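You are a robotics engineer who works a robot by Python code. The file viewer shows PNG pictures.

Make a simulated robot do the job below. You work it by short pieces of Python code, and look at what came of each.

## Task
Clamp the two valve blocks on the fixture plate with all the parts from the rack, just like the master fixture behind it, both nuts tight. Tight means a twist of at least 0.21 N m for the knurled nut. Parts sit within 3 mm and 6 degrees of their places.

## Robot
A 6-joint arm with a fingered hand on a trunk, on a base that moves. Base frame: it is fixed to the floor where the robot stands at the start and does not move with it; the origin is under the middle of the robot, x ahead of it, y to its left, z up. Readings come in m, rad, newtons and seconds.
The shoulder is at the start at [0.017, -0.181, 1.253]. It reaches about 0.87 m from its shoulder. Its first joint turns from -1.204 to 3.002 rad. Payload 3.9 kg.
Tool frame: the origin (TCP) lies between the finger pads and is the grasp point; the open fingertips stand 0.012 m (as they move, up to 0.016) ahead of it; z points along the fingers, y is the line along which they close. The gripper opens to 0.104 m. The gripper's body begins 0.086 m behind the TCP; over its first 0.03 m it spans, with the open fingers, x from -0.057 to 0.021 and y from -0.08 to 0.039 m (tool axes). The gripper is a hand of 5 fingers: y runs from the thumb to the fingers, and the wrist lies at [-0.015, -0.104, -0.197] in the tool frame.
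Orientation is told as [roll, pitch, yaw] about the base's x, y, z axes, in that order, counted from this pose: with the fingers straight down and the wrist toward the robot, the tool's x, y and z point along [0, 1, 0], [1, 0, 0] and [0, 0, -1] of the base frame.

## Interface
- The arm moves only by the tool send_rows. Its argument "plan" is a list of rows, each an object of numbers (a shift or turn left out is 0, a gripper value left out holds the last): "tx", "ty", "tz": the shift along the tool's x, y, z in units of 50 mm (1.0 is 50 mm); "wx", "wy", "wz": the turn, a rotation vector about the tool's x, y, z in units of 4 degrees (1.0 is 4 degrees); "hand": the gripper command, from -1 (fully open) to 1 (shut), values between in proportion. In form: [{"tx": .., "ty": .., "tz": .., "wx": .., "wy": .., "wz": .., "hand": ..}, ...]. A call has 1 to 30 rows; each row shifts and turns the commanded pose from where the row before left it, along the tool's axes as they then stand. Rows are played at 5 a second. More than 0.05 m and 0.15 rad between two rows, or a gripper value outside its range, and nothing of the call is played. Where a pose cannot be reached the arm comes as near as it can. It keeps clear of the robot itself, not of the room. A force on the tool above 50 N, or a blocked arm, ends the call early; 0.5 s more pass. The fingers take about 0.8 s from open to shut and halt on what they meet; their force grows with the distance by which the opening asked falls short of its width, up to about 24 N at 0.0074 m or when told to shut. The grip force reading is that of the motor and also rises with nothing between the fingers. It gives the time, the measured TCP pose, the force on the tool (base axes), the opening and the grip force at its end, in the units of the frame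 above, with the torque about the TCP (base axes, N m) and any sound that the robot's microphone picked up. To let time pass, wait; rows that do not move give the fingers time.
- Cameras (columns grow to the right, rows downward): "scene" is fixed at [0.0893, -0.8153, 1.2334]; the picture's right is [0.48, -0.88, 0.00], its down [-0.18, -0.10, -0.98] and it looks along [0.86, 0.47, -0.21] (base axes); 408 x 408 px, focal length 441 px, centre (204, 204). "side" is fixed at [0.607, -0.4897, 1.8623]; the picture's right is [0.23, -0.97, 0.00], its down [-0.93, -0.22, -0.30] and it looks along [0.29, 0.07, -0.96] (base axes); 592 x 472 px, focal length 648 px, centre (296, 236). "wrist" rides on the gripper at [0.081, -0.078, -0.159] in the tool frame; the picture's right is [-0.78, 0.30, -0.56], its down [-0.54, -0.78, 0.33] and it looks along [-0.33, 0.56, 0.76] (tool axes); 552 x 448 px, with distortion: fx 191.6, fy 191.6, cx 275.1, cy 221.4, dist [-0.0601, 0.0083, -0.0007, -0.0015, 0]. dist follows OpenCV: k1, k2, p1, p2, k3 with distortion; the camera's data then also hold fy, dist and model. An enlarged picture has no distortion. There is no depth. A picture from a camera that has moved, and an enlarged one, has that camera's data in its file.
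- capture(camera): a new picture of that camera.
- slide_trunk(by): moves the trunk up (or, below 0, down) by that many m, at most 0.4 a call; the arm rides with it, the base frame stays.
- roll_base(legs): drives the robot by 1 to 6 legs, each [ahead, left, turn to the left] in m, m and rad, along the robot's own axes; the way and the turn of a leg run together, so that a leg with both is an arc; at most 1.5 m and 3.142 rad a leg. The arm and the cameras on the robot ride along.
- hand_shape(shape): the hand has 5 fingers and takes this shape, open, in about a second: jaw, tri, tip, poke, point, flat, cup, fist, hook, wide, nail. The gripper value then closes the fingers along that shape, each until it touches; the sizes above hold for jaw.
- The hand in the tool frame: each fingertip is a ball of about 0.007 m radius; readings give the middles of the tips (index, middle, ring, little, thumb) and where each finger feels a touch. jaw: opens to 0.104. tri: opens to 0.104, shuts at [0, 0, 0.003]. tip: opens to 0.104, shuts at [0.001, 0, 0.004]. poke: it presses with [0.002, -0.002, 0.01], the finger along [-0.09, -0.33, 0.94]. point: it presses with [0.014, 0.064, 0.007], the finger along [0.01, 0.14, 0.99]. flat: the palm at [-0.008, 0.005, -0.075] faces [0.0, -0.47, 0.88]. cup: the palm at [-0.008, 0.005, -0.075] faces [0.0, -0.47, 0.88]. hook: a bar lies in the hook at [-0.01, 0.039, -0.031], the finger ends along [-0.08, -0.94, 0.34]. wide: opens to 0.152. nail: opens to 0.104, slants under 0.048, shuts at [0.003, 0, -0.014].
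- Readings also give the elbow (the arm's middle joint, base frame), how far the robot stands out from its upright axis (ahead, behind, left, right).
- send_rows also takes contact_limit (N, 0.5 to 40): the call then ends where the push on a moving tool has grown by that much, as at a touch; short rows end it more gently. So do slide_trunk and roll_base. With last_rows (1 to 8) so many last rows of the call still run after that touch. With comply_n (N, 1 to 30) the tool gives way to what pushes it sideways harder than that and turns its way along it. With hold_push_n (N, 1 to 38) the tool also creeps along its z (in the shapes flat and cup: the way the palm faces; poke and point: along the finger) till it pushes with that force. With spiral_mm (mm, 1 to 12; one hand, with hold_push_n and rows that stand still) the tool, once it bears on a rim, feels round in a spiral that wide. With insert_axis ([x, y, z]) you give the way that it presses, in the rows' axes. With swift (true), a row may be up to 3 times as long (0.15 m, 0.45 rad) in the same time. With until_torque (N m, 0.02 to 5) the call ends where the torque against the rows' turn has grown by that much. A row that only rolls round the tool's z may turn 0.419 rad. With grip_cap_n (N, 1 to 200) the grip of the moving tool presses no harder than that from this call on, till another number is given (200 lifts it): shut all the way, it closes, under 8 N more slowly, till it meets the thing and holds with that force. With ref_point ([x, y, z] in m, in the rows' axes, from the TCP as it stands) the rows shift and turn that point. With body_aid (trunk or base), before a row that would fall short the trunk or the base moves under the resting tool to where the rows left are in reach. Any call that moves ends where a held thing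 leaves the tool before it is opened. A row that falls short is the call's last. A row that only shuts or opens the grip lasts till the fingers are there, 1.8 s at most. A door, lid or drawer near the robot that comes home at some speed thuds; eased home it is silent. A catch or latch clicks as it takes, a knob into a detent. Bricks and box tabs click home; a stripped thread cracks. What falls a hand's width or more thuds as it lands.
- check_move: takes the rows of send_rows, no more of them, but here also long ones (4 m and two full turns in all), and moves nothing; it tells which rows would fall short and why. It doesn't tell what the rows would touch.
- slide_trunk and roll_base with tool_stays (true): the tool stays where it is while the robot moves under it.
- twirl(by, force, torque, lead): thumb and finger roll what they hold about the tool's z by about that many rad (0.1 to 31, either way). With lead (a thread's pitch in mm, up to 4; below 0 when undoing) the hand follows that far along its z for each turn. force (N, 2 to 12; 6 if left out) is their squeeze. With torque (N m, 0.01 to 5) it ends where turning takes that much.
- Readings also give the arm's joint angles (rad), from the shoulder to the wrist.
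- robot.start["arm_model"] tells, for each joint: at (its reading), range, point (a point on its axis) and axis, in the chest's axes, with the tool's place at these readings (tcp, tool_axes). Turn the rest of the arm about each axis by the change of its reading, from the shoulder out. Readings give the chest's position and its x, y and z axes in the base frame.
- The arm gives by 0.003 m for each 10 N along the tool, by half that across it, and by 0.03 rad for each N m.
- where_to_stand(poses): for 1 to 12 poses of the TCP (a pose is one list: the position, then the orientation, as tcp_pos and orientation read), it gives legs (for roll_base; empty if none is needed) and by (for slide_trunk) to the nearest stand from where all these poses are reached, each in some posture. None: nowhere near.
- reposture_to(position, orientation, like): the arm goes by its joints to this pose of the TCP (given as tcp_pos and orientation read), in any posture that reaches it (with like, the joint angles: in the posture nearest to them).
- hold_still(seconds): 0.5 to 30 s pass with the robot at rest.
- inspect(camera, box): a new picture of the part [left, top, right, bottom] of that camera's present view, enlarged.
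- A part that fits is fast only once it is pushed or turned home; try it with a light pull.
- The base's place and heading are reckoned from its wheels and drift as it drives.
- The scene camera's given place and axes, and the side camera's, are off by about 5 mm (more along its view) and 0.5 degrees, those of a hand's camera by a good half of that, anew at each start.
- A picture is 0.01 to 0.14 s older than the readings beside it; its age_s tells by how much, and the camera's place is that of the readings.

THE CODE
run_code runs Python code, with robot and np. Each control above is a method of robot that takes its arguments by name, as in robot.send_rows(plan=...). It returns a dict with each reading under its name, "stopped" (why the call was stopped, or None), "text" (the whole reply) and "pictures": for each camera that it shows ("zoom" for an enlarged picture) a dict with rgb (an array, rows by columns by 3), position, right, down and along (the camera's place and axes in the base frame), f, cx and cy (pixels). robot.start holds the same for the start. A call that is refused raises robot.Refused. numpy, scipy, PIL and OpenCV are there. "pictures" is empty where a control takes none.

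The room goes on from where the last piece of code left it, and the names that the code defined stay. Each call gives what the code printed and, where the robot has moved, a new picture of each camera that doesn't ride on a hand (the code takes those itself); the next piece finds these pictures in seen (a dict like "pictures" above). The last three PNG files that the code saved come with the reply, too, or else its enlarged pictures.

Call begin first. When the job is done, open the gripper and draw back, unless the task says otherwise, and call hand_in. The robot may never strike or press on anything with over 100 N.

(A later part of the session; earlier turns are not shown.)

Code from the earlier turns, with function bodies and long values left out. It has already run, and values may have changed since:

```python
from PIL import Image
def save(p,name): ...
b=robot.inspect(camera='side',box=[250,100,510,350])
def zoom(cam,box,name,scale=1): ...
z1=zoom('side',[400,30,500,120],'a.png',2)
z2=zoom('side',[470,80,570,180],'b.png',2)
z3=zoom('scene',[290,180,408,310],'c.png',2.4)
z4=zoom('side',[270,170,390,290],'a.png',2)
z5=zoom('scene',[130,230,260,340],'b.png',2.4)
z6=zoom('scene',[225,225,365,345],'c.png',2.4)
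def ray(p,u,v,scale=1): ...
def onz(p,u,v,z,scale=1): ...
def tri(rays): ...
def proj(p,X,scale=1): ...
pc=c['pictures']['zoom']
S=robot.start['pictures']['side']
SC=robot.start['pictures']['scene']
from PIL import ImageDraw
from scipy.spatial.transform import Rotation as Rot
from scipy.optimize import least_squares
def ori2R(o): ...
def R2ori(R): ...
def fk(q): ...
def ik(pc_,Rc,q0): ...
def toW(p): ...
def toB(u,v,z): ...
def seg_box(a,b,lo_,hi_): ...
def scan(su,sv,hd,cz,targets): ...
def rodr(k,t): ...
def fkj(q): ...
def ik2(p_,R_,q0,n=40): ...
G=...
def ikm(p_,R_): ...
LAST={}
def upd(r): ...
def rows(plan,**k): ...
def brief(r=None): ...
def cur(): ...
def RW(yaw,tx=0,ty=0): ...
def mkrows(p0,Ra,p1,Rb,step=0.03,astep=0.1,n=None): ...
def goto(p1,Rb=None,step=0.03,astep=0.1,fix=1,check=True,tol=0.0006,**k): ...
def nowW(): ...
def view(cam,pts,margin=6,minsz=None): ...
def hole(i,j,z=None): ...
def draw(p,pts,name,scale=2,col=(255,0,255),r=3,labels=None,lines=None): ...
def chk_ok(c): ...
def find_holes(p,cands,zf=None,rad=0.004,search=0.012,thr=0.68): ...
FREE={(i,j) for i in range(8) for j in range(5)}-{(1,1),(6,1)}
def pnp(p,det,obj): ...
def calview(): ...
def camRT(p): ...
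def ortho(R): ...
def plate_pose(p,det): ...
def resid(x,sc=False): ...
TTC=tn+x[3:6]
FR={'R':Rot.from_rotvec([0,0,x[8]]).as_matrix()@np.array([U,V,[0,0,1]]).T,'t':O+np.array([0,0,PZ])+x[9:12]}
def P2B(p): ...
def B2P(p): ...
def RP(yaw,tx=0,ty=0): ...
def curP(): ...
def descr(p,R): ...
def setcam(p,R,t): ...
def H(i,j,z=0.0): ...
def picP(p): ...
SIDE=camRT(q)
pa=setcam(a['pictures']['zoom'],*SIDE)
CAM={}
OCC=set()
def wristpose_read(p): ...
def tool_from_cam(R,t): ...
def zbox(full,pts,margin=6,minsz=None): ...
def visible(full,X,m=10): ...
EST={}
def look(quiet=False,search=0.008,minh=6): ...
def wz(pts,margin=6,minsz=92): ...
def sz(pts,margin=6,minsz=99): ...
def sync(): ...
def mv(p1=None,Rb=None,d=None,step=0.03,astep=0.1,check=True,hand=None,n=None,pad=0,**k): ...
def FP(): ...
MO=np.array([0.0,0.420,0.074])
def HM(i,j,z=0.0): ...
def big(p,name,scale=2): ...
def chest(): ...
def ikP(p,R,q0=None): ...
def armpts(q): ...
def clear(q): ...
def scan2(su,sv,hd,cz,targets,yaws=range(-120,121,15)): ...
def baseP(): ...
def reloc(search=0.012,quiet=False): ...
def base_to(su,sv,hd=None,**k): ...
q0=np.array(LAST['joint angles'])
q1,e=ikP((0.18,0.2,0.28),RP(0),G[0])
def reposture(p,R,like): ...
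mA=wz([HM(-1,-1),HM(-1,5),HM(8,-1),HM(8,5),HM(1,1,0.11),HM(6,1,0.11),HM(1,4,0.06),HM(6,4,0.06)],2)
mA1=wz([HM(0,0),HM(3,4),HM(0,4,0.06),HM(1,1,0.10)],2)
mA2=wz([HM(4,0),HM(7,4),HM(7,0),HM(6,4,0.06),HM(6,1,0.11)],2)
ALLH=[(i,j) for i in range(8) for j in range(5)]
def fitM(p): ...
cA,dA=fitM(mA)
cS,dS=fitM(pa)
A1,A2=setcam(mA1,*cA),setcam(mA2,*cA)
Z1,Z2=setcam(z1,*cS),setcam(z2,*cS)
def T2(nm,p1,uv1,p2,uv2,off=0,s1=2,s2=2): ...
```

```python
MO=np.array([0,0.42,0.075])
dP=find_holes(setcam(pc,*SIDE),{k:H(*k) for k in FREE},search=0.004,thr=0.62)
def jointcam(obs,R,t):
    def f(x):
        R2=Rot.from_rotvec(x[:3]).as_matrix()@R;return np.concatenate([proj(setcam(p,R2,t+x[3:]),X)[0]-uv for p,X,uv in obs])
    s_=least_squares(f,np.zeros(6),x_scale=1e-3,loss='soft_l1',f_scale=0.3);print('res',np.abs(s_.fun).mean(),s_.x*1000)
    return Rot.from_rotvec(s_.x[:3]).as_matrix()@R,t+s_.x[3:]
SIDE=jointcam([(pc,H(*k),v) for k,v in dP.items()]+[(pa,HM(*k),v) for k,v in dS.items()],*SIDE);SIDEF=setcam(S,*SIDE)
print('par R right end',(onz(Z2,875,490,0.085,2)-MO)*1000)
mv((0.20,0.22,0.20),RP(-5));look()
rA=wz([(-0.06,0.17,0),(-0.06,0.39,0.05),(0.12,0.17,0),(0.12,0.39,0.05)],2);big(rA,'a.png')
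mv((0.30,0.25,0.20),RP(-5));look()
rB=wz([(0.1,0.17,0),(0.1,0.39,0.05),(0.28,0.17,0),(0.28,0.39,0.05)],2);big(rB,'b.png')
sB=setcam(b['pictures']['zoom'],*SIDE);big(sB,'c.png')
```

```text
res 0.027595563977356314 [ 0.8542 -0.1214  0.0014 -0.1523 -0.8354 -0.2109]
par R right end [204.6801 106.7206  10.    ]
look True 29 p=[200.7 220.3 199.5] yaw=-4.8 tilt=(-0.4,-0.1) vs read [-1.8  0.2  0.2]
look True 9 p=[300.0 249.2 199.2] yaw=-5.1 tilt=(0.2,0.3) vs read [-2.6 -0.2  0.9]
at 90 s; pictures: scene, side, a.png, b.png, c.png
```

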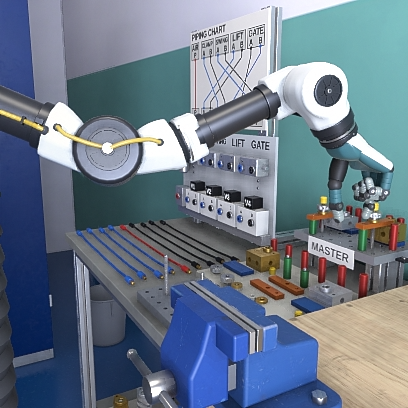

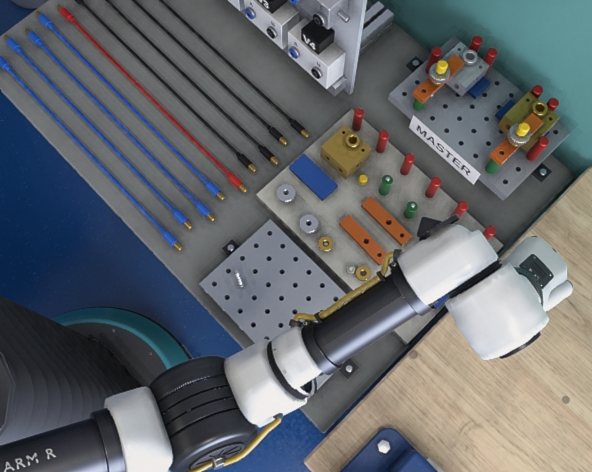

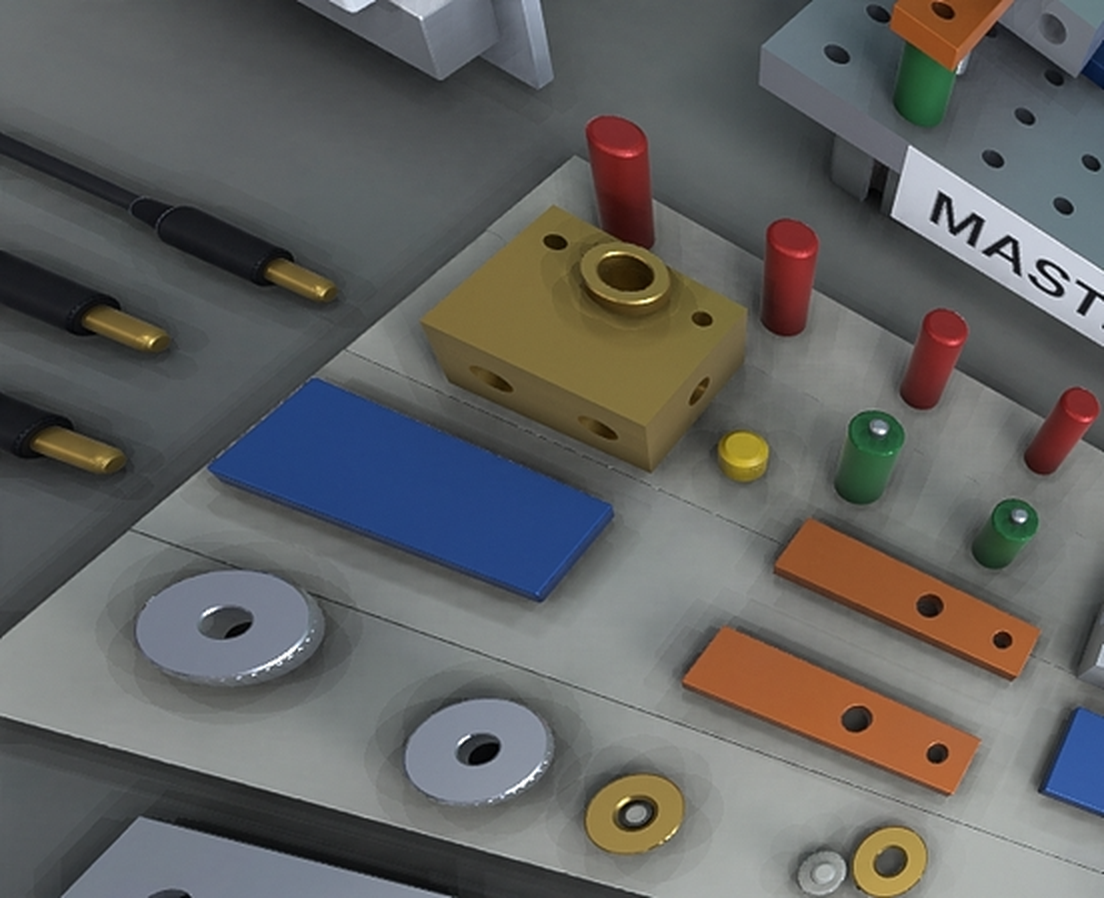

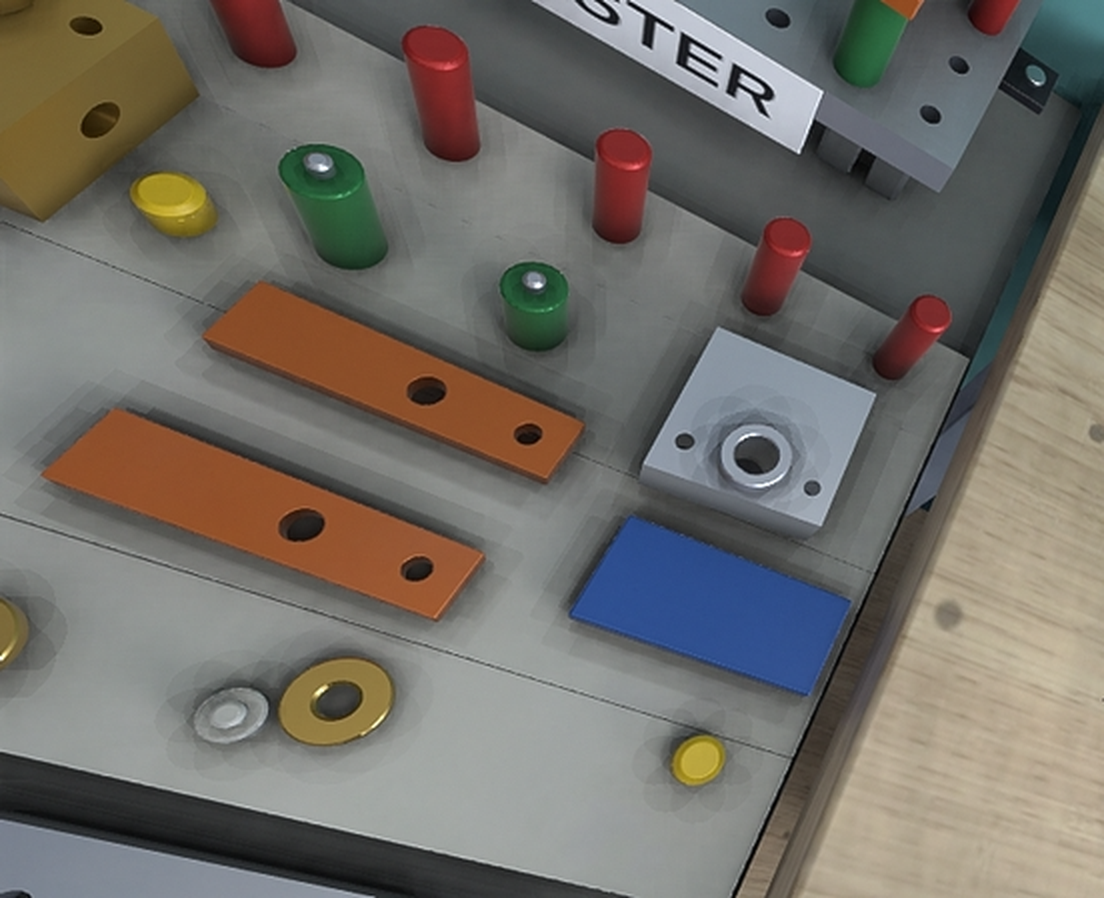

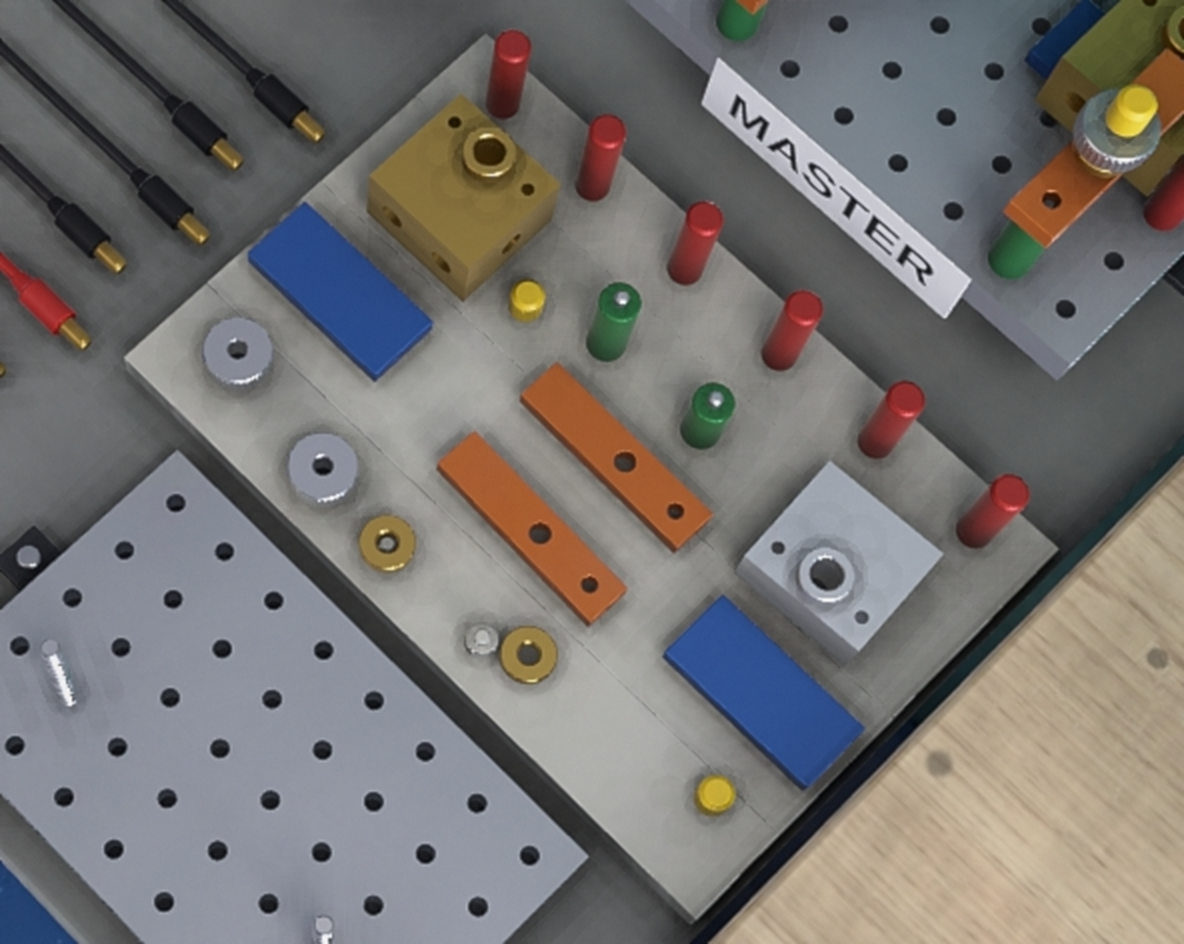

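```python
def T3(nm,obs):
    X,e=tri([ray(p,*uv,s_) for p,uv,s_ in obs]);print('%-18s'%nm,(X*1000).round(1),np.round(np.array(e)*1000,2));return X
A1n,A2n=None,None
PTS={}
for nm,a_,b_,s_ in [('pin1',(617,134),None,(513,46)),('pin2',(792,237),None,(607,131)),('pin3',(946,326),(436,45),(704,217)),('pin4',(1080,404),(624,148),(804,307)),('pin5',None,(787,236),(906,397)),('pin6',None,(930,313),(1010,492)),
 ('gtall tip',(878,427),(318,162),(622,297)),('gshort tip',(1019,516),(534,280),(716,399)),('cap1',(743,448),(165,190),(528,294)),('cap2',None,(700,760),(716,793)),
 ('brass BL',(553,205),None,(460,97)),('brass BR',(747,309),None,(560,185)),('brass FL',(421,322),None,(369,176)),('brass FR',(647,427),None,(467,267)),('brass FR bot',(651,472),(43,220),(462,299)),
 ('par1 BL',(315,379),None,(305,203)),('par1 BR',(612,505),None,(432,322)),('par1 FL',(209,467),None,(249,253)),('par1 FR',(540,594),None,(376,373)),
 ('par2 BL',(1076,708),(629,517),(723,596)),('par2 BR',None,(851,600),(863,727)),('par2 FL',(1041,787),(570,613),(665,652)),('par2 FR',None,(807,694),(804,785)),
 ('alu BL',None,(718,327),(831,461)),('alu BR',None,(876,395),(942,553)),('alu FL',None,(644,464),(744,553)),('alu FR',None,(822,525),(856,650)),('alu boss',None,(757,455),(827,574)),
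 ('sF big',(857,718),(302,525),(540,533)),('sF small',(937,753),(417,568),(590,584)),('sF tipB',(725,627),(116,409),(475,432)),('sF tipF',(682,683),(42,473),(438,463)),('sF heelB',(979,739),(485,554),(626,587)),('sF heelF',(949,793),(436,617),(590,619)),
 ('sB big',(930,605),(426,391),(625,461)),('sB small',(1003,639),(528,434),(676,511)),('sB tipB',(810,518),(261,281),(557,363)),('sB tipF',(775,568),(203,336),(521,395)),
 ('nut1',(226,622),None,(238,348)),('nut2',(478,749),None,(323,464)),('w1',(635,812),None,(388,542)),('w2',(891,860),(337,700),(529,653)),('peg',(824,872),(228,714),(482,637)),
 ('rack BL',(575,155),None,(487,35)),('rack BR',None,(968,358),(1058,549))]:
    PTS[nm]=T3(nm,[(p,uv,2) for p,uv in ((rA,a_),(rB,b_),(sB,s_)) if uv])
```

```text
pin1               [-33.7 353.6  55.9] [0.06 0.06]
pin2               [ 21.4 353.8  54.7] [0.08 0.08]
pin3               [ 76.9 354.9  53.7] [0.25 0.43 0.27]
pin4               [132.9 354.9  53.3] [0.11 0.2  0.19]
pin5               [188.4 356.5  50.6] [0.09 0.09]
pin6               [244.8 355.7  51.6] [0.23 0.23]
gtall tip          [ 77.  304.9  50.8] [0.2  0.12 0.24]
gshort tip         [133.2 304.6  39.3] [0.15 0.32 0.28]
cap1               [ 40.8 291.5  14.2] [0.33 0.42 0.13]
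cap2               [245.8 191.   10. ] [0.22 0.22]
brass BL           [-36.1 325.1  44.3] [0.2 0.2]
brass BR           [ 21.4 327.4  40.7] [0.05 0.05]
brass FL           [-40.3 274.6  34. ] [0.14 0.14]
brass FR           [ 17.4 277.5  26.7] [0.69 0.69]
brass FR bot       [ 19.1 275.   -2.5] [0.44 0.04 0.41]
par1 BL            [-58.7 254.4   8.3] [0.16 0.16]
par1 BR            [ 15.2 260.6  -9.9] [0.27 0.27]
par1 FL            [-58.5 220.    9.1] [0.13 0.13]
par1 FR            [ 19.7 220.8   6.9] [0.42 0.42]
par2 BL            [190.3 255.5   4.4] [0.19 0.31 0.4 ]
par2 BR            [269.1 255.4   7.4] [0.43 0.43]
par2 FL            [190.1 221.2   2.7] [0.27 0.21 0.11]
par2 FR            [268.6 220.    7.4] [0.4 0.4]
alu BL             [183.4 324.5  24.2] [0.24 0.24]
alu BR             [242.5 325.8  28.5] [0.07 0.07]
alu FL             [186.5 267.1  29.7] [0.56 0.56]
alu FR             [245.7 271.3  26.6] [0.76 0.76]
alu boss           [215.7 284.8  30. ] [0.04 0.04]
sF big             [118.6 219.6   8.2] [0.16 0.03 0.14]
sF small           [148.5 218.5   8.1] [0.09 0.15 0.14]
sF tipB            [ 67.9 232.    8.4] [0.01 0.19 0.18]
sF tipF            [ 66.7 210.8   8.2] [0.49 0.63 0.15]
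sF heelB           [160.3 229.    5.5] [0.12 0.48 0.49]
sF heelF           [159.1 207.8   5.2] [0.49 0.44 0.6 ]
sB big             [121.6 268.    9.3] [0.17 0.12 0.07]
sB small           [151.7 267.6   8.7] [0.27 0.17 0.29]
sB tipB            [ 70.7 279.5   9.3] [0.14 0.17 0.32]
sB tipF            [ 70.1 258.1   8.3] [0.54 0.63 0.14]
nut1               [-27.9 184.1  15.2] [0.17 0.17]
nut2               [ 35.1 173.4  16.4] [0.13 0.13]
w1                 [ 76.7 170.7   8.3] [0.23 0.23]
w2                 [151.1 180.1   3.9] [0.24 0.12 0.19]
peg                [133.1 170.1   7.5] [0.22 0.21 0.25]
rack BL            [-62.8 372.8   2.2] [0.25 0.25]
rack BR            [274.7 376.2  -3.9] [0.63 0.63]
at 90 s; pictures: none, as the robot has not moved
```

```python
def us(uv,s_): return (np.array(uv,float)+0.5)/s_-0.5
obs=[(z3,X,us(uv,2.4)) for X,uv in [(HM(0,0),(197,382)),(HM(7,0),(716,556)),(HM(7,1),(791,540)),(HM(2,0),(327,425)),(HM(3,0),(397,450)),(HM(4,0),(472,474)),(HM(5,0),(549,500)),(HM(1,0,0.046),(268,264)),(HM(6,0,0.058),(647,329)),(HM(1,4,0.055),(537,197)),(HM(2,4,0.055),(607,214)),(HM(7,2,0.055),(877,333))]]
obs+=[(z5,X,us(uv,2.4)) for X,uv in [(H(0,0),(129,541)),(H(0,1),(230,520)),(H(1,0),(173,580)),(H(2,0),(218,622)),(H(3,0),(266,666))]]
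SCN=jointcam(obs,*camRT(picP(SC)));SCNF=setcam(SC,*SCN)
Z3,Z5,Z6=[setcam(z,*SCN) for z in (z3,z5,z6)];Z4=setcam(z4,*SIDE);PC=setcam(pc,*SIDE)
def cz(pts,margin=4,minsz=68):
    return setcam(robot.inspect(camera='scene',box=zbox(SCNF,pts,margin,minsz))['pictures']['zoom'],*SCN)
for nm,o in [('stud1 top',[(PC,(169,145),1),(Z5,(271,268),2.4)]),('stud2 top',[(PC,(340,319),1),(Z5,(545,398),2.4)]),
 ('nut1',[(Z4,(247,176),2),(Z5,(653,350),2.4)]),('nut2',[(Z4,(424,418),2),(Z5,(734,421),2.4)]),('w1',[(Z4,(559,577),2),(Z5,(804,484),2.4)]),('w2',[(Z4,(854,810),2),(Z6,(257,587),2.4)]),
 ('peg',[(Z4,(757,775),2),(Z6,(192,559),2.4)]),('sF big',[(Z4,(877,559),2),(Z6,(301,507),2.4)]),('sF small',[(Z4,(981,666),2),(Z6,(362,544),2.4)]),('sB big',[(Z4,(1054,410),2),(Z6,(434,480),2.4)]),('sB small',[(Z4,(1159,513),2),(Z6,(499,514),2.4)]),
 ('gtall tip',[(Z4,(1047,67),2),(Z6,(439,283),2.4)]),('gshort tip',[(sB,(716,399),2),(Z6,(559,372),2.4)]),('cap1',[(Z4,(852,63),2),(Z6,(332,371),2.4)]),('cap2',[(sB,(716,793),2),(Z6,(516,679),2.4)]),
 ('rack FL',[(Z4,(13,193),2),(Z5,(500,382),2.4)]),('brass FR',[(sB,(467,267),2),(Z6,(252,294),2.4)]),('brass FRb',[(sB,(462,299),2),(Z6,(250,401),2.4)]),('brass FL',[(sB,(369,176),2),(Z6,(149,246),2.4)]),('brass BR',[(sB,(560,185),2),(Z6,(386,268),2.4)]),
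 ('alu FR',[(sB,(856,650),2),(Z6,(751,573),2.4)]),('alu FL',[(sB,(744,553),2),(Z6,(587,505),2.4)]),('alu BR',[(sB,(942,553),2),(Z6,(890,532),2.4)]),('alu boss',[(sB,(827,574),2),(Z6,(704,500),2.4)]),
 ('par1 FR',[(Z4,(534,232),2),(Z6,(113,404),2.4)]),('par1 BR',[(Z4,(654,121),2),(Z6,(202,388),2.4)]),('par2 FL',[(sB,(665,652),2),(Z6,(461,596),2.4)]),('par2 BL',[(sB,(723,596),2),(Z6,(557,572),2.4)]),
 ('pin1',[(sB,(513,46),2),(Z6,(344,168),2.4)]),('pin2',[(sB,(607,131),2),(Z6,(448,208),2.4)]),('pin3',[(sB,(704,217),2),(Z6,(560,253),2.4)]),('pin4',[(sB,(804,307),2),(Z6,(684,301),2.4)]),('pin5',[(sB,(906,397),2),(Z6,(820,355),2.4)])]:
    PTS[nm]=T3(nm,o)
print(onz(sB,1010,492,0.053,2))
k1=cz([(-0.05,0.18,0),(0.15,0.18,0.02),(0.05,0.18,0.03)]);big(k1,'a.png',2.5)
k2=cz([(0.04,0.29,0),(0.04,0.29,0.05),(0.15,0.30,0.0)]);big(k2,'b.png',2.5)
k3=cz([HM(6,1,0.04),HM(6,1,0.11),HM(6,0,0.04)]);big(k3,'c.png',2.5)
```

```text
res 0.23546894724925593 [  3.7266   3.4584 -13.8904  -5.446   -4.9951  -3.8221]
stud1 top          [30.  30.  82.1] [0.16 0.16]
stud2 top          [180.3  29.5  95.2] [0.01 0.01]
nut1               [-28.1 184.1  13.9] [0.03 0.03]
nut2               [ 34.8 173.5  13.9] [0.02 0.02]
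w1                 [ 76.9 170.1  10.2] [0.19 0.19]
w2                 [151.2 179.6   4. ] [0.18 0.18]
peg                [133.2 170.1   7.6] [0.13 0.13]
sF big             [118.7 219.6   8. ] [0.05 0.05]
sF small           [148.8 218.5   7.8] [0.01 0.01]
sB big             [121.5 268.    8. ] [0.27 0.27]
sB small           [151.6 267.4   8.1] [0.18 0.18]
gtall tip          [ 77.1 304.8  51.5] [0.11 0.11]
gshort tip         [133.6 304.4  39.7] [0.1 0.1]
cap1               [ 41.  291.7  12.9] [0.06 0.06]
cap2               [245.8 190.3  13. ] [0.24 0.24]
rack FL            [-64.1 150.3  -2. ] [0.14 0.14]
brass FR           [ 19.3 274.2  35.8] [0.37 0.37]
brass FRb          [ 19.  275.   -1.7] [0.28 0.28]
brass FL           [-39.6 274.   35.9] [0.28 0.28]
brass BR           [ 20.5 329.5  36.3] [0.27 0.27]
alu FR             [245.5 271.6  24.5] [0.37 0.37]
alu FL             [185.4 269.5  22.6] [0.09 0.09]
alu BR             [242.5 328.   23.4] [0.09 0.09]
alu boss           [215.7 283.9  32.1] [0.1 0.1]
par1 FR            [ 20.3 219.5   7.9] [0.06 0.06]
par1 BR            [ 20.  255.    6.8] [0.08 0.08]
par2 FL            [190.5 219.7   7.8] [0.01 0.01]
par2 BL            [190.8 254.5   7.6] [0.2 0.2]
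pin1               [-34.4 354.5  53.9] [0.03 0.03]
pin2               [ 21.4 354.5  53.9] [0.38 0.38]
pin3               [ 76.8 355.   53.4] [0.21 0.21]
pin4               [133.2 354.7  53.8] [0.13 0.13]
pin5               [188.7 355.1  53.6] [0.09 0.09]
[0.245  0.3549 0.053 ]
at 90 s; pictures: a.png, b.png, c.png
```

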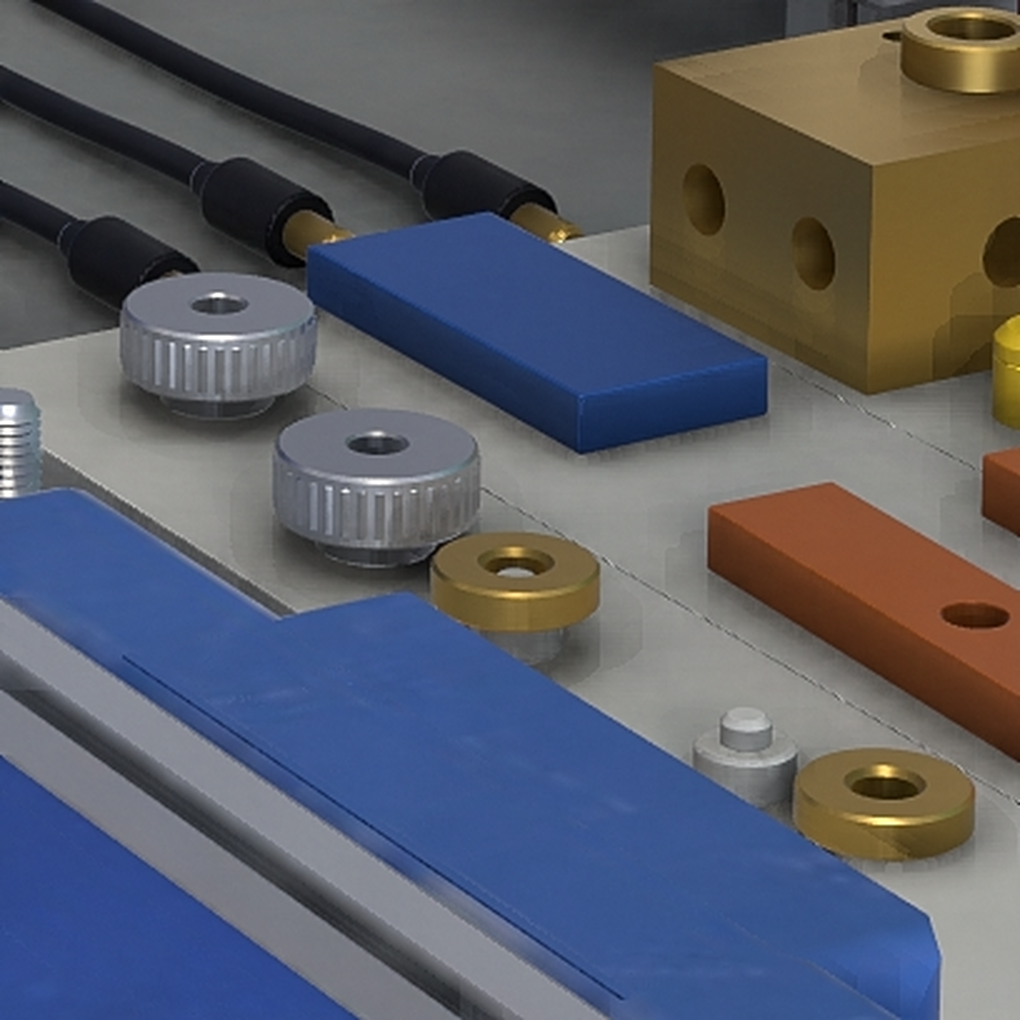

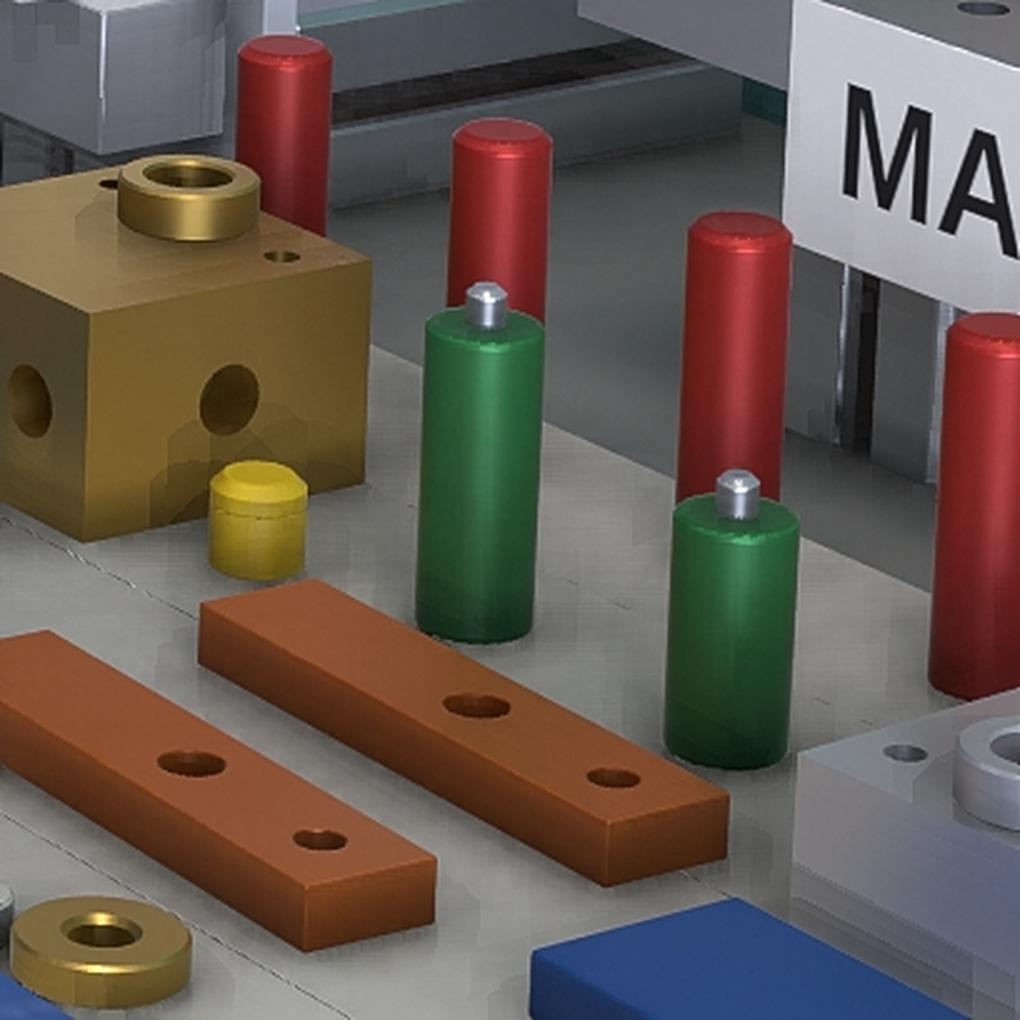

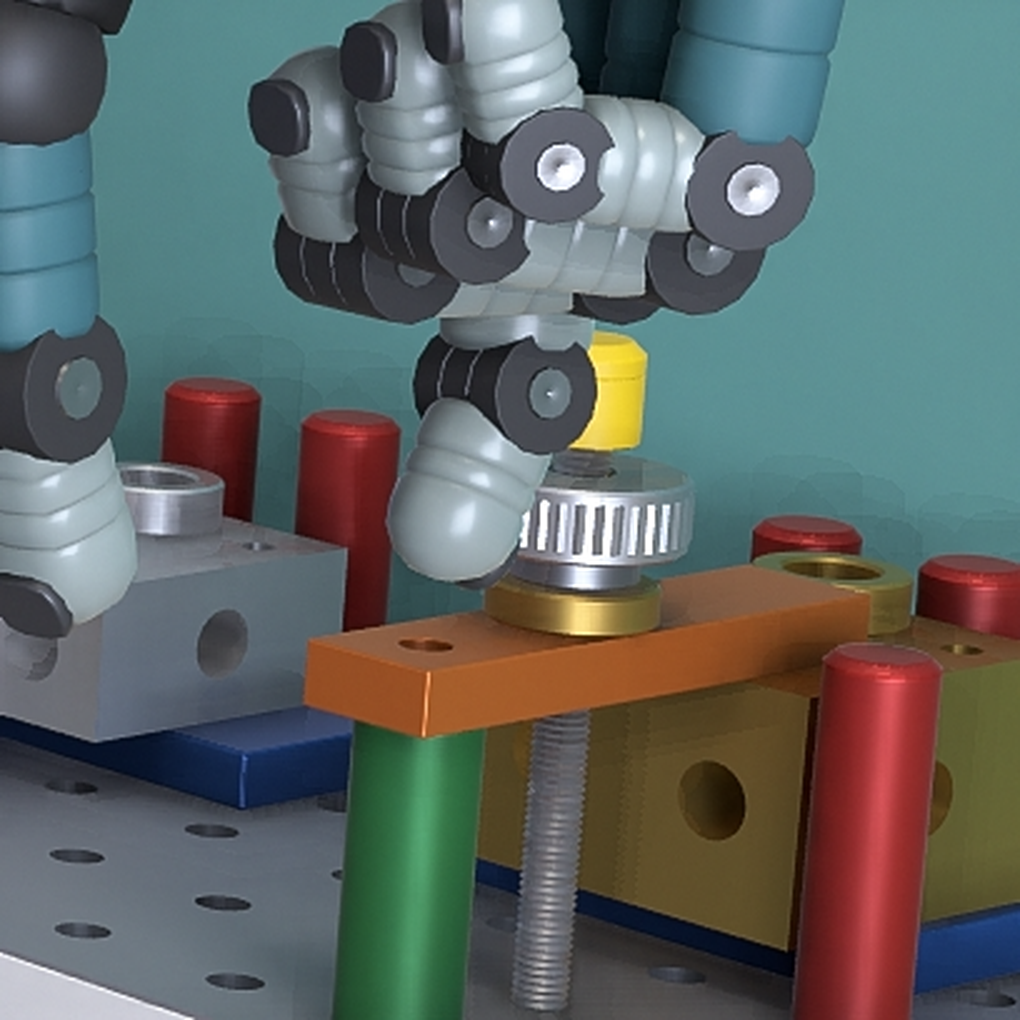

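```python
def hv(w): return float(np.clip(1-2*w/0.104,-1,1))
def grid_tool(p,name,plane,scale=2.2):
    pt,Rt=EST['p'],EST['R'];L=[];lab=[];labp=[]
    ax=np.eye(3)[1 if plane=='yz' else 0]
    for a in range(-80,81,10): L.append([pt+Rt@(ax*a/1000+np.array([0,0,z])) for z in (-0.12,0.02)])
    for z in range(-120,21,10): L.append([pt+Rt@(ax*a+np.array([0,0,z/1000])) for a in (-0.08,0.08)])
    im=Image.fromarray(p['rgb']).resize((int(p['rgb'].shape[1]*scale),int(p['rgb'].shape[0]*scale)),Image.LANCZOS).convert('RGBA');ov=Image.new('RGBA',im.size);d=ImageDraw.Draw(ov)
    for l in L: d.line([tuple(a) for a in proj(p,np.array(l),scale)],fill=(255,255,0,110))
    for a in range(-80,81,20): d.text(tuple(proj(p,pt+Rt@(ax*a/1000+[0,0,0.02]),scale)[0]),str(a),fill=(255,0,0,255))
    for z in range(-120,21,20): d.text(tuple(proj(p,pt+Rt@(ax*0.075+[0,0,z/1000]),scale)[0]),str(z),fill=(255,0,0,255))
    Image.alpha_composite(im,ov).convert('RGB').save(name)
def handpts(): return [EST['p']+EST['R']@np.array(a) for a in [(0,0.07,0.02),(0,-0.07,0.02),(0,0.07,-0.11),(0,-0.07,-0.11),(0.05,0,0),(-0.07,0,0)]]
print(SCN[1])
print(T3('panel corner',[(rA,(541,89),2),(SIDEF,(352,97),1)]),T3('rail corner',[(rA,(441,80),2),(SIDEF,(333,93),1)]))
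mv((0.15,0.14,0.26),RP(-36))
upd(robot.hand_shape(shape='tri'));rows([{'hand':hv(0.028)}]);look()
grid_tool(cz(handpts()),'a.png','yz')
upd(robot.hand_shape(shape='tip'));rows([{'hand':hv(0.028)}]);look()
grid_tool(cz(handpts()),'b.png','yz')
upd(robot.hand_shape(shape='nail'));rows([{'hand':hv(0.028)}]);look()
grid_tool(cz(handpts()),'c.png','yz')
```

```text
[ 0.8012 -0.318   0.363 ]
panel corner       [-74.4 380.3  19.4] [1.83 1.83]
rail corner        [-108.2  374.7   -2.6] [1.15 1.15]
[-0.0744  0.3803  0.0194] [-0.1082  0.3747 -0.0026]
look True 36 p=[149.3 139.4 259.8] yaw=-35.8 tilt=(-0.1,0.0) vs read [-1.1  0.1  0.1]
look True 36 p=[149.3 139.4 259.8] yaw=-35.8 tilt=(-0.1,0.0) vs read [-1.2  0.   0.1]
look True 36 p=[149.3 139.3 259.8] yaw=-35.8 tilt=(-0.2,0.0) vs read [-1.1 -0.   0.1]
at 100 s; pictures: scene, side, a.png, b.png, c.png
```

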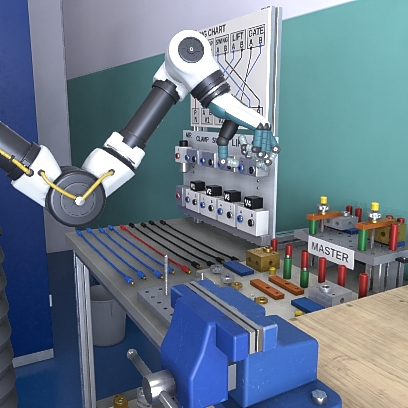

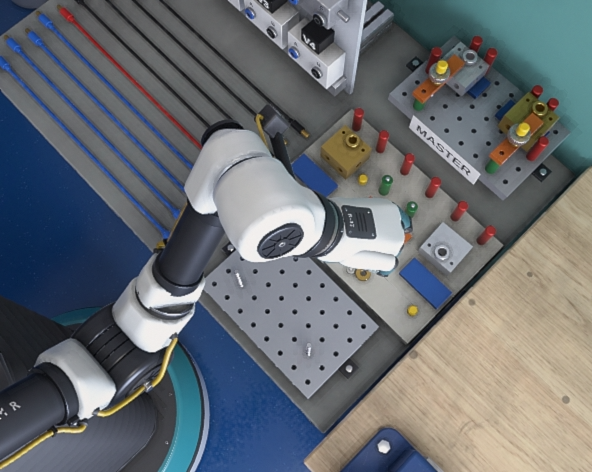

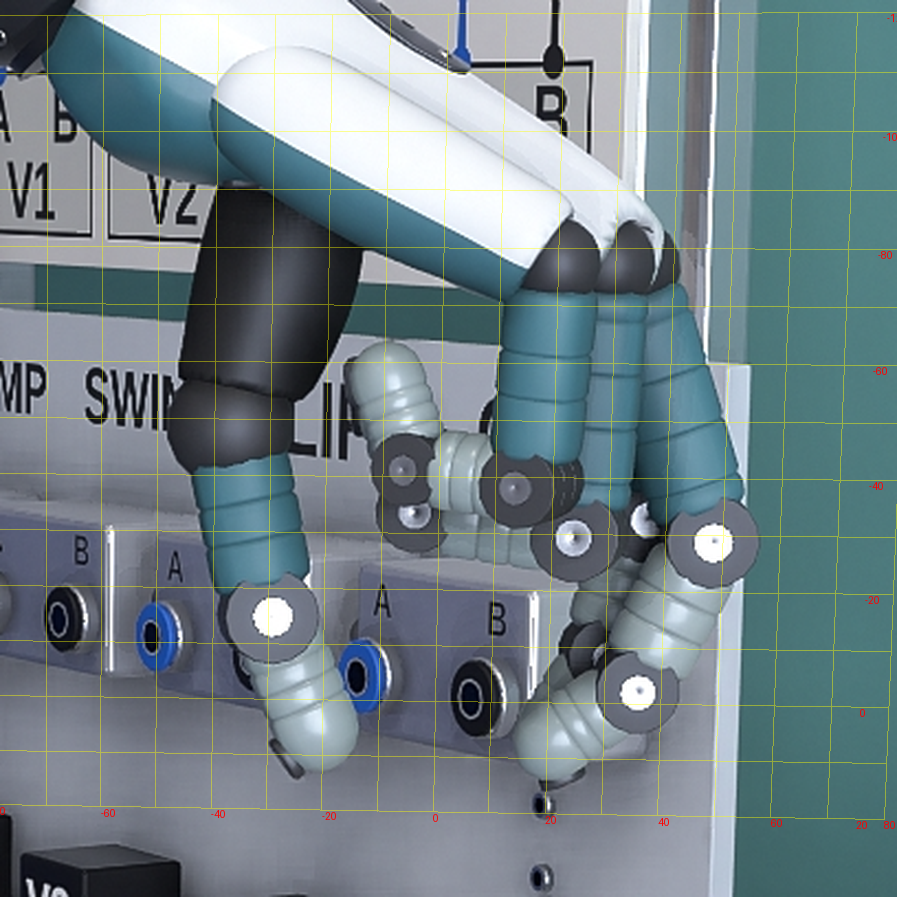

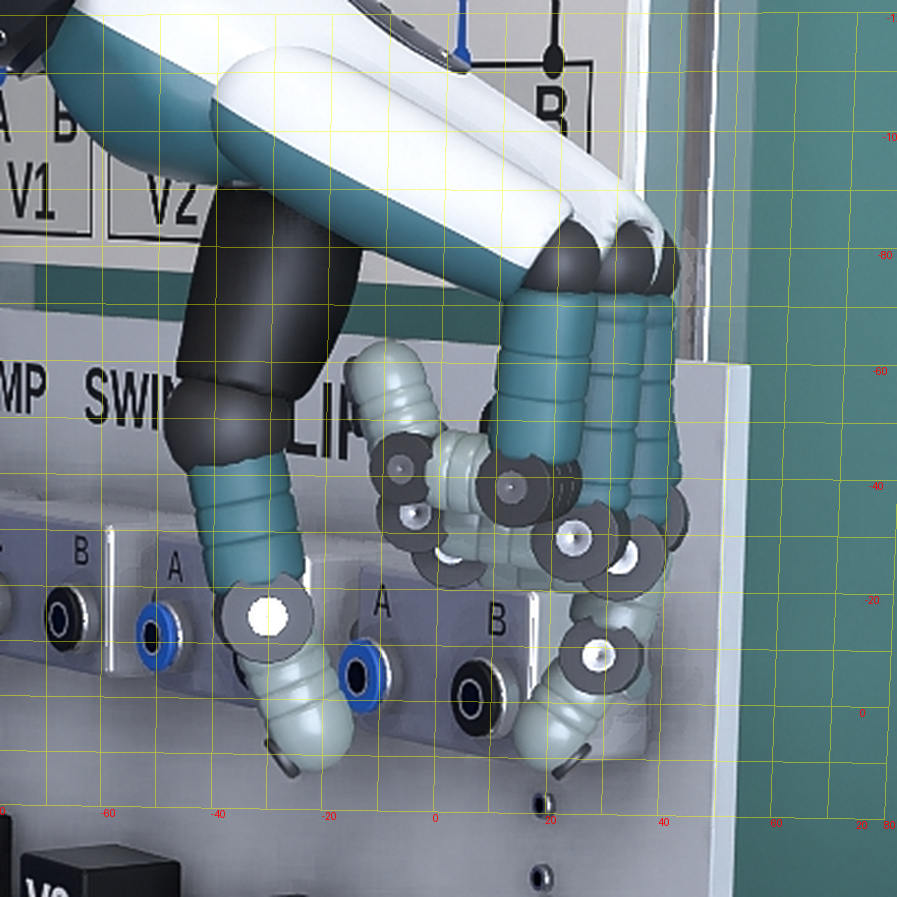

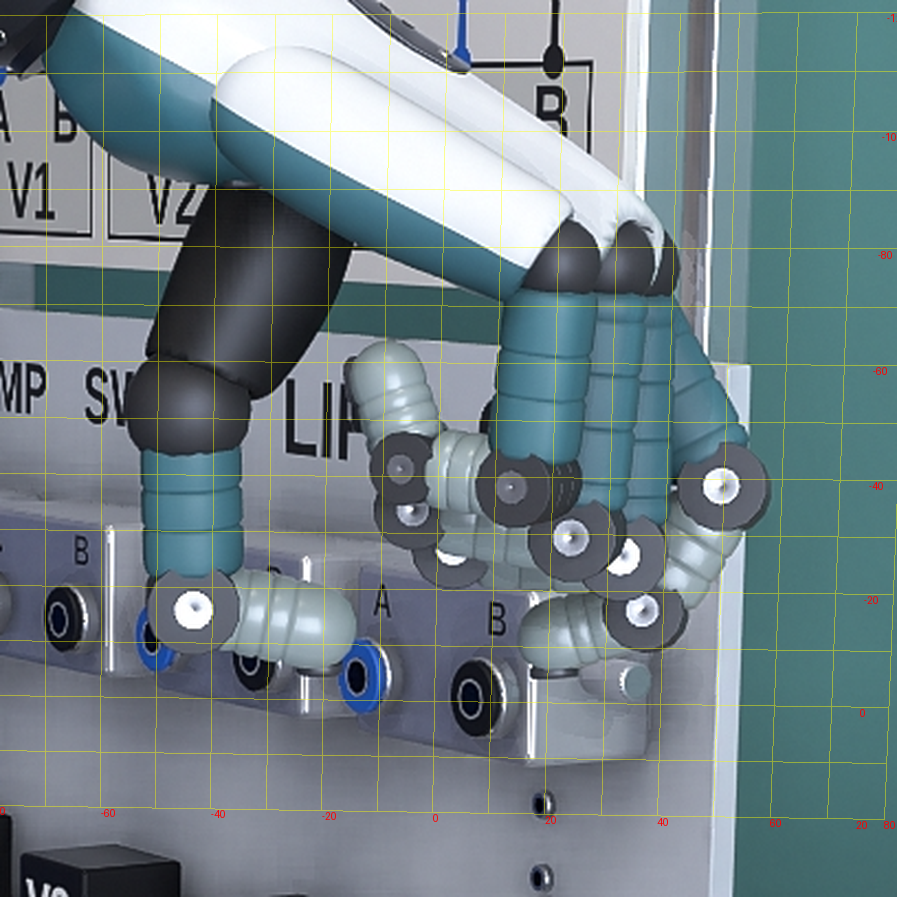

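```python
OBS={'vise':([0.32,-0.20,-0.1],[0.55,0.05,0.165]),'bench':([0.29,-0.08,-0.1],[1.0,0.6,0.03]),'stud1':([0.015,0.015,-0.1],[0.045,0.045,0.088]),'stud2':([0.165,0.015,-0.1],[0.195,0.045,0.10]),'table':([-0.55,-0.03,-0.1],[0.29,0.6,0.056]),
     'master':([-0.015,0.402,0],[0.225,0.56,0.135]),'mcaps':([0.015,0.435,0],[0.195,0.465,0.176]),'panel':([-0.5,0.372,0],[-0.072,0.5,0.65]),'valves':([-0.5,0.325,0.0],[-0.085,0.5,0.30])}
def ptbox(P,l,h): return np.linalg.norm(np.maximum(0,np.maximum(np.array(l)-P,P-np.array(h))),axis=-1)
def clear(q):
    A=armpts(q);t=np.linspace(0,1,12)[:,None];best=(9,)
    parts={'upper':(A['sh']+(A['el']-A['sh'])*t,0.045),'elbow':(A['el'][None],0.06),'fore':(A['el']+(A['wr']-A['el'])*t,0.04),'wrist':(A['wr'][None],0.05),'cam':(A['cam'][None],0.028)}
    for nm,(l,h) in OBS.items():
        for k,(P,r_) in parts.items():
            d=float(ptbox(P,l,h).min()-r_)
            if d<best[0]: best=(round(d,3),nm,k)
    return best
def pathclear(p0,Ra,p1,Rb,n=6):
    q=np.array(LAST['joint angles']);rv=Rot.from_matrix(Ra.T@Rb).as_rotvec();best=(9,)
    for t in np.linspace(0,1,n+1)[1:]:
        q,e=ikP(p0+(p1-p0)*t,Ra@Rot.from_rotvec(rv*t).as_matrix(),q);c=clear(q)
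        if c[0]<best[0]: best=c
    return best
_mv0=mv
def mv(p1=None,Rb=None,d=None,minclear=0.008,**k):
    p0,Ra=EST['p'],EST['R'];R1=Ra if Rb is None else Rb
    pt=(p0 if p1 is None else np.array(p1,float))+(0 if d is None else np.array(d,float))
    if np.linalg.norm(pt-p0)>0.008 or Rb is not None:
        c=pathclear(p0,Ra,pt,R1)
        if c[0]<minclear: raise RuntimeError('clearance %s'%(c,))
    return _mv0(pt,Rb,**k)
MFREE=[(0,0),(0,1),(0,4),(2,0),(2,1),(3,0),(3,1),(3,2),(3,4),(4,0),(4,1),(4,2),(4,3),(4,4),(5,0),(5,1),(7,0),(7,1)]
def look(quiet=False,search=0.006,minh=5):
    f=robot.capture(camera='wrist')['pictures']['wrist'];R,t=wristpose_read(f);full=setcam(f,R,t)
    obs=[]
    for name,cand in (('z',{k:H(*k) for k in FREE-OCC}),('zm',{k:HM(*k) for k in MFREE})):
        cand={k:X for k,X in cand.items() if visible(full,X)}
        if len(cand)<3 or (name=='zm' and len(obs)>=16): continue
        z=setcam(robot.inspect(camera='wrist',box=zbox(full,list(cand.values()),10,90))['pictures']['zoom'],R,t);CAM[name]=z
        obs+=[(z,cand[k],uv) for k,uv in find_holes(z,cand,search=search).items()]
    pr,Rr=tool_from_cam(R,t);ok=False;sig=9
    while len(obs)>=minh:
        def fres(x):
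            R2=Rot.from_rotvec(x[:3]/300).as_matrix()@R;t2=t+x[3:]/1000
            return np.r_[np.concatenate([proj(setcam(p,R2,t2),X)[0]-uv for p,X,uv in obs])/0.08,x/3.0]
        s_=least_squares(fres,np.zeros(6));e=np.linalg.norm(s_.fun[:-6].reshape(-1,2),axis=1)*0.08
        if e.max()<0.4: ok=True;break
        obs.pop(int(e.argmax()))
    if ok:
        C=np.linalg.inv(s_.jac.T@s_.jac);R2=Rot.from_rotvec(s_.x[:3]/300).as_matrix()@R;t2=t+s_.x[3:]/1000
        l=(pr-t)*1000/300;Jt=np.c_[-np.array([[0,-l[2],l[1]],[l[2],0,-l[0]],[-l[1],l[0],0]]),np.eye(3)];sig=np.sqrt(np.trace(Jt@C@Jt.T))
        ok=sig<0.7
        if ok: R,t=R2,t2
    CAM.update(full=setcam(f,R,t),R=R,t=t,ok=ok,n=len(obs))
    p,Rt=tool_from_cam(R,t);CAM['tool']=(p,Rt);CAM['dread']=p-pr
    if ok: EST.update(p=p,R=Rt)
    if not quiet: print('look',ok,len(obs),'sig %.2f'%sig,descr(p,Rt),'vs read',((p-pr)*1000).round(1))
    return ok
upd(robot.hand_shape(shape='tri'));rows([{'hand':hv(0.036)}])
mv((0.105,0.09,0.15),RP(0));reloc()
mv((0.105,0.09,0.022));look()
r=mv(d=(0,0,-0.016),step=0.002,contact_limit=2);look();print(r['text'])
```

```text
reloc 33 shift [ 0.4  0.7 -0.1] dyaw 0.02 p=[105.7 90.3 150.0] yaw=-0.2 tilt=(-0.0,-0.1)
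look True 28 sig 0.03 p=[105.2 90.4 22.9] yaw=-0.3 tilt=(0.0,-0.1) vs read [-1.4  2.   0.9]
STOPPED: stopped in row 7: the force on the tool changed by as much as was asked; the commanded pose now lies on the row's line, as far along as the tool got p=[104.8 90.1 13.8] yaw=-0.2 tilt=(0.1,-0.1) F [ 0.1 -0.1  0.7]
look True 28 sig 0.03 p=[104.5 90.8 14.0] yaw=-0.3 tilt=(0.0,-0.1) vs read [-0.8  0.3  1. ]
clock: 109.2
tcp_pos: [0.8086, -0.4441, 0.8804]
orientation: [-0.001, 0.002, -0.576]
wrist_force: [-0.1, 0.0, 0.7]
moment: [-0.01, -0.04, -0.01]
opening: 0.0352
grasp_force: 0.2
shape: tri
fingertips: [[0.0087, 0.0251, 0.0047], [-0.0085, 0.0253, 0.0042], [-0.0251, -0.0067, -0.0552], [-0.0363, -0.0083, -0.0607], [0.0, -0.0263, 0.0031]]
touch: [[0.0099, 0.0267, 0.0126], -, -, -, -]
joint angles: [0.182, 0.047, 0.0, 1.761, 0.038, -1.293, 0.012]
elbow: [0.4989, -0.1902, 0.999]
joints allow a turn about the tool's z of: [0.698, -1.92]
trunk travel left (down, up): [-0.42, 0.037]
robot x, y, heading: [0.5198, 0.03, -0.569]
stands out: [0.56, 0.318, 0.284, 0.307]
chest position: [0.4972, 0.0439, 1.3168]
chest axes: [[0.8407, -0.5416, -0.0052], [0.5416, 0.8407, 0.0022], [0.0032, -0.0046, 1.0]]
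stopped in row 7: the force on the tool changed by as much as was asked; the commanded pose now lies on the row's line, as far along as the tool got
at 109 s; pictures: scene, side, 204_zoom.png, 209_zoom.png, 213_zoom.png
```

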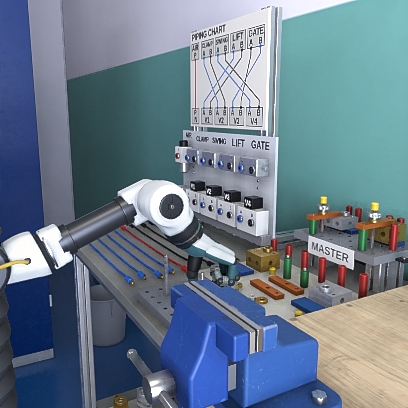

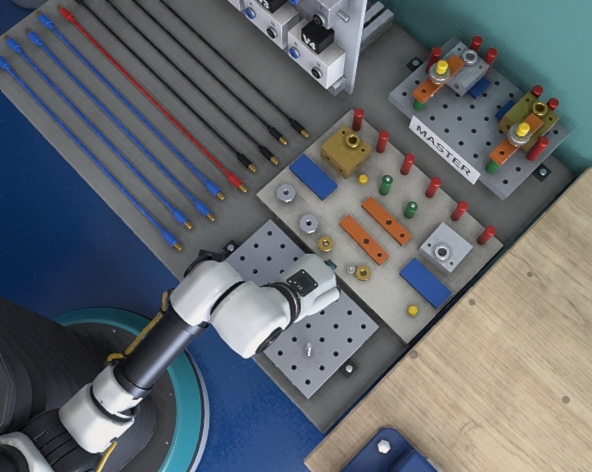

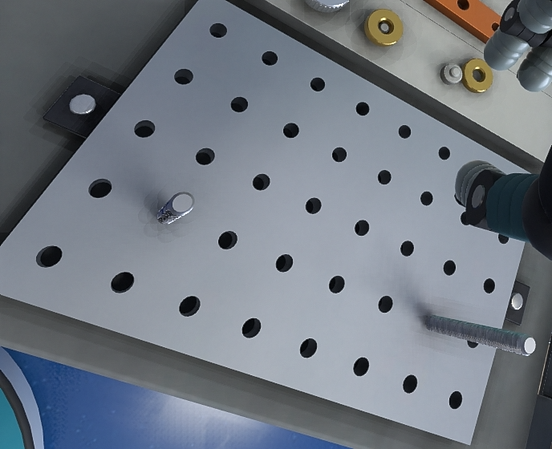

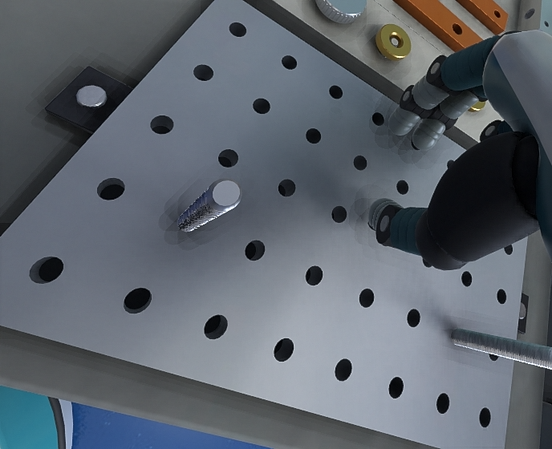

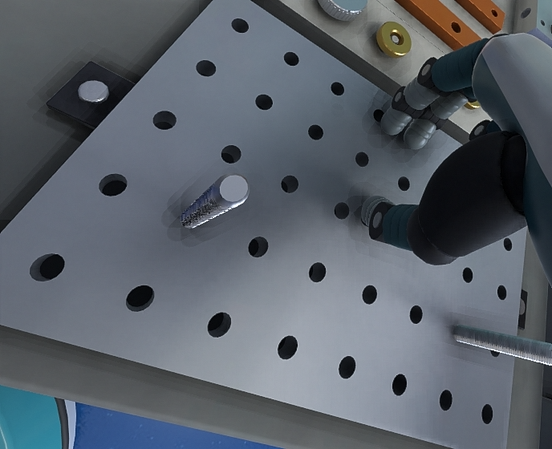

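```python
TTC=TTC+np.array([0,0,-0.0012]);FR['t']=FR['t']+np.array([0,0,0.0012]);EST['p']=EST['p']-np.array([0,0,0.0012])
mv(d=(0,0,0.13))
rows([{'hand':hv(0.030)}])
GS=np.array([0.1334,0.3045,0]);GT=np.array([0.0771,0.3048,0])
print(scan2(-0.137,-0.409,0,1.3165,[GS+[0,0,0.03],GT+[0,0,0.042],GS+[0,0,0.13],(0.03,0,0.03),(0.18,0,0.04),(0.03,0,0.13),(0.18,0,0.13)]))
print(scan2(-0.15,-0.37,0,1.3165,[GS+[0,0,0.03],GT+[0,0,0.042],GS+[0,0,0.13],(0.03,0,0.03),(0.18,0,0.04),(0.03,0,0.13),(0.18,0,0.13)]))
print(scan2(-0.20,-0.44,0,1.3165,[GS+[0,0,0.03],GT+[0,0,0.042],GS+[0,0,0.13],(0.03,0,0.03),(0.18,0,0.04),(0.03,0,0.13),(0.18,0,0.13)]))
print(scan2(-0.10,-0.35,0,1.28,[GS+[0,0,0.03],GT+[0,0,0.042],GS+[0,0,0.13],(-0.034,0.355,0.045),(0.133,0.355,0.045),(0.245,0.355,0.045),(0.03,0.12,0.045),(0.03,0.12,0.13)]))
```

```text
None -30..0(0.11) -45..15(0.13) -15..90(0.07) -105..90(0.01) 0..75(0.14) -75..90(0.04)
-60..30(0.09) -60..30(0.06) -75..45(0.08) -15..90(0.07) -105..105(0.02) 0..75(0.11) 60..105(0.04)
None None None -105..90(0.07) -105..90(0.02) -90..75(0.14) -75..90(0.08)
-75..45(0.05) -75..60(0.03) -90..60(0.06) -30..30(0.01) -45..30(0.09) -30..0(0.10) 15..75(0.05) 15..45(0.09)
at 112 s; pictures: scene, side
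```

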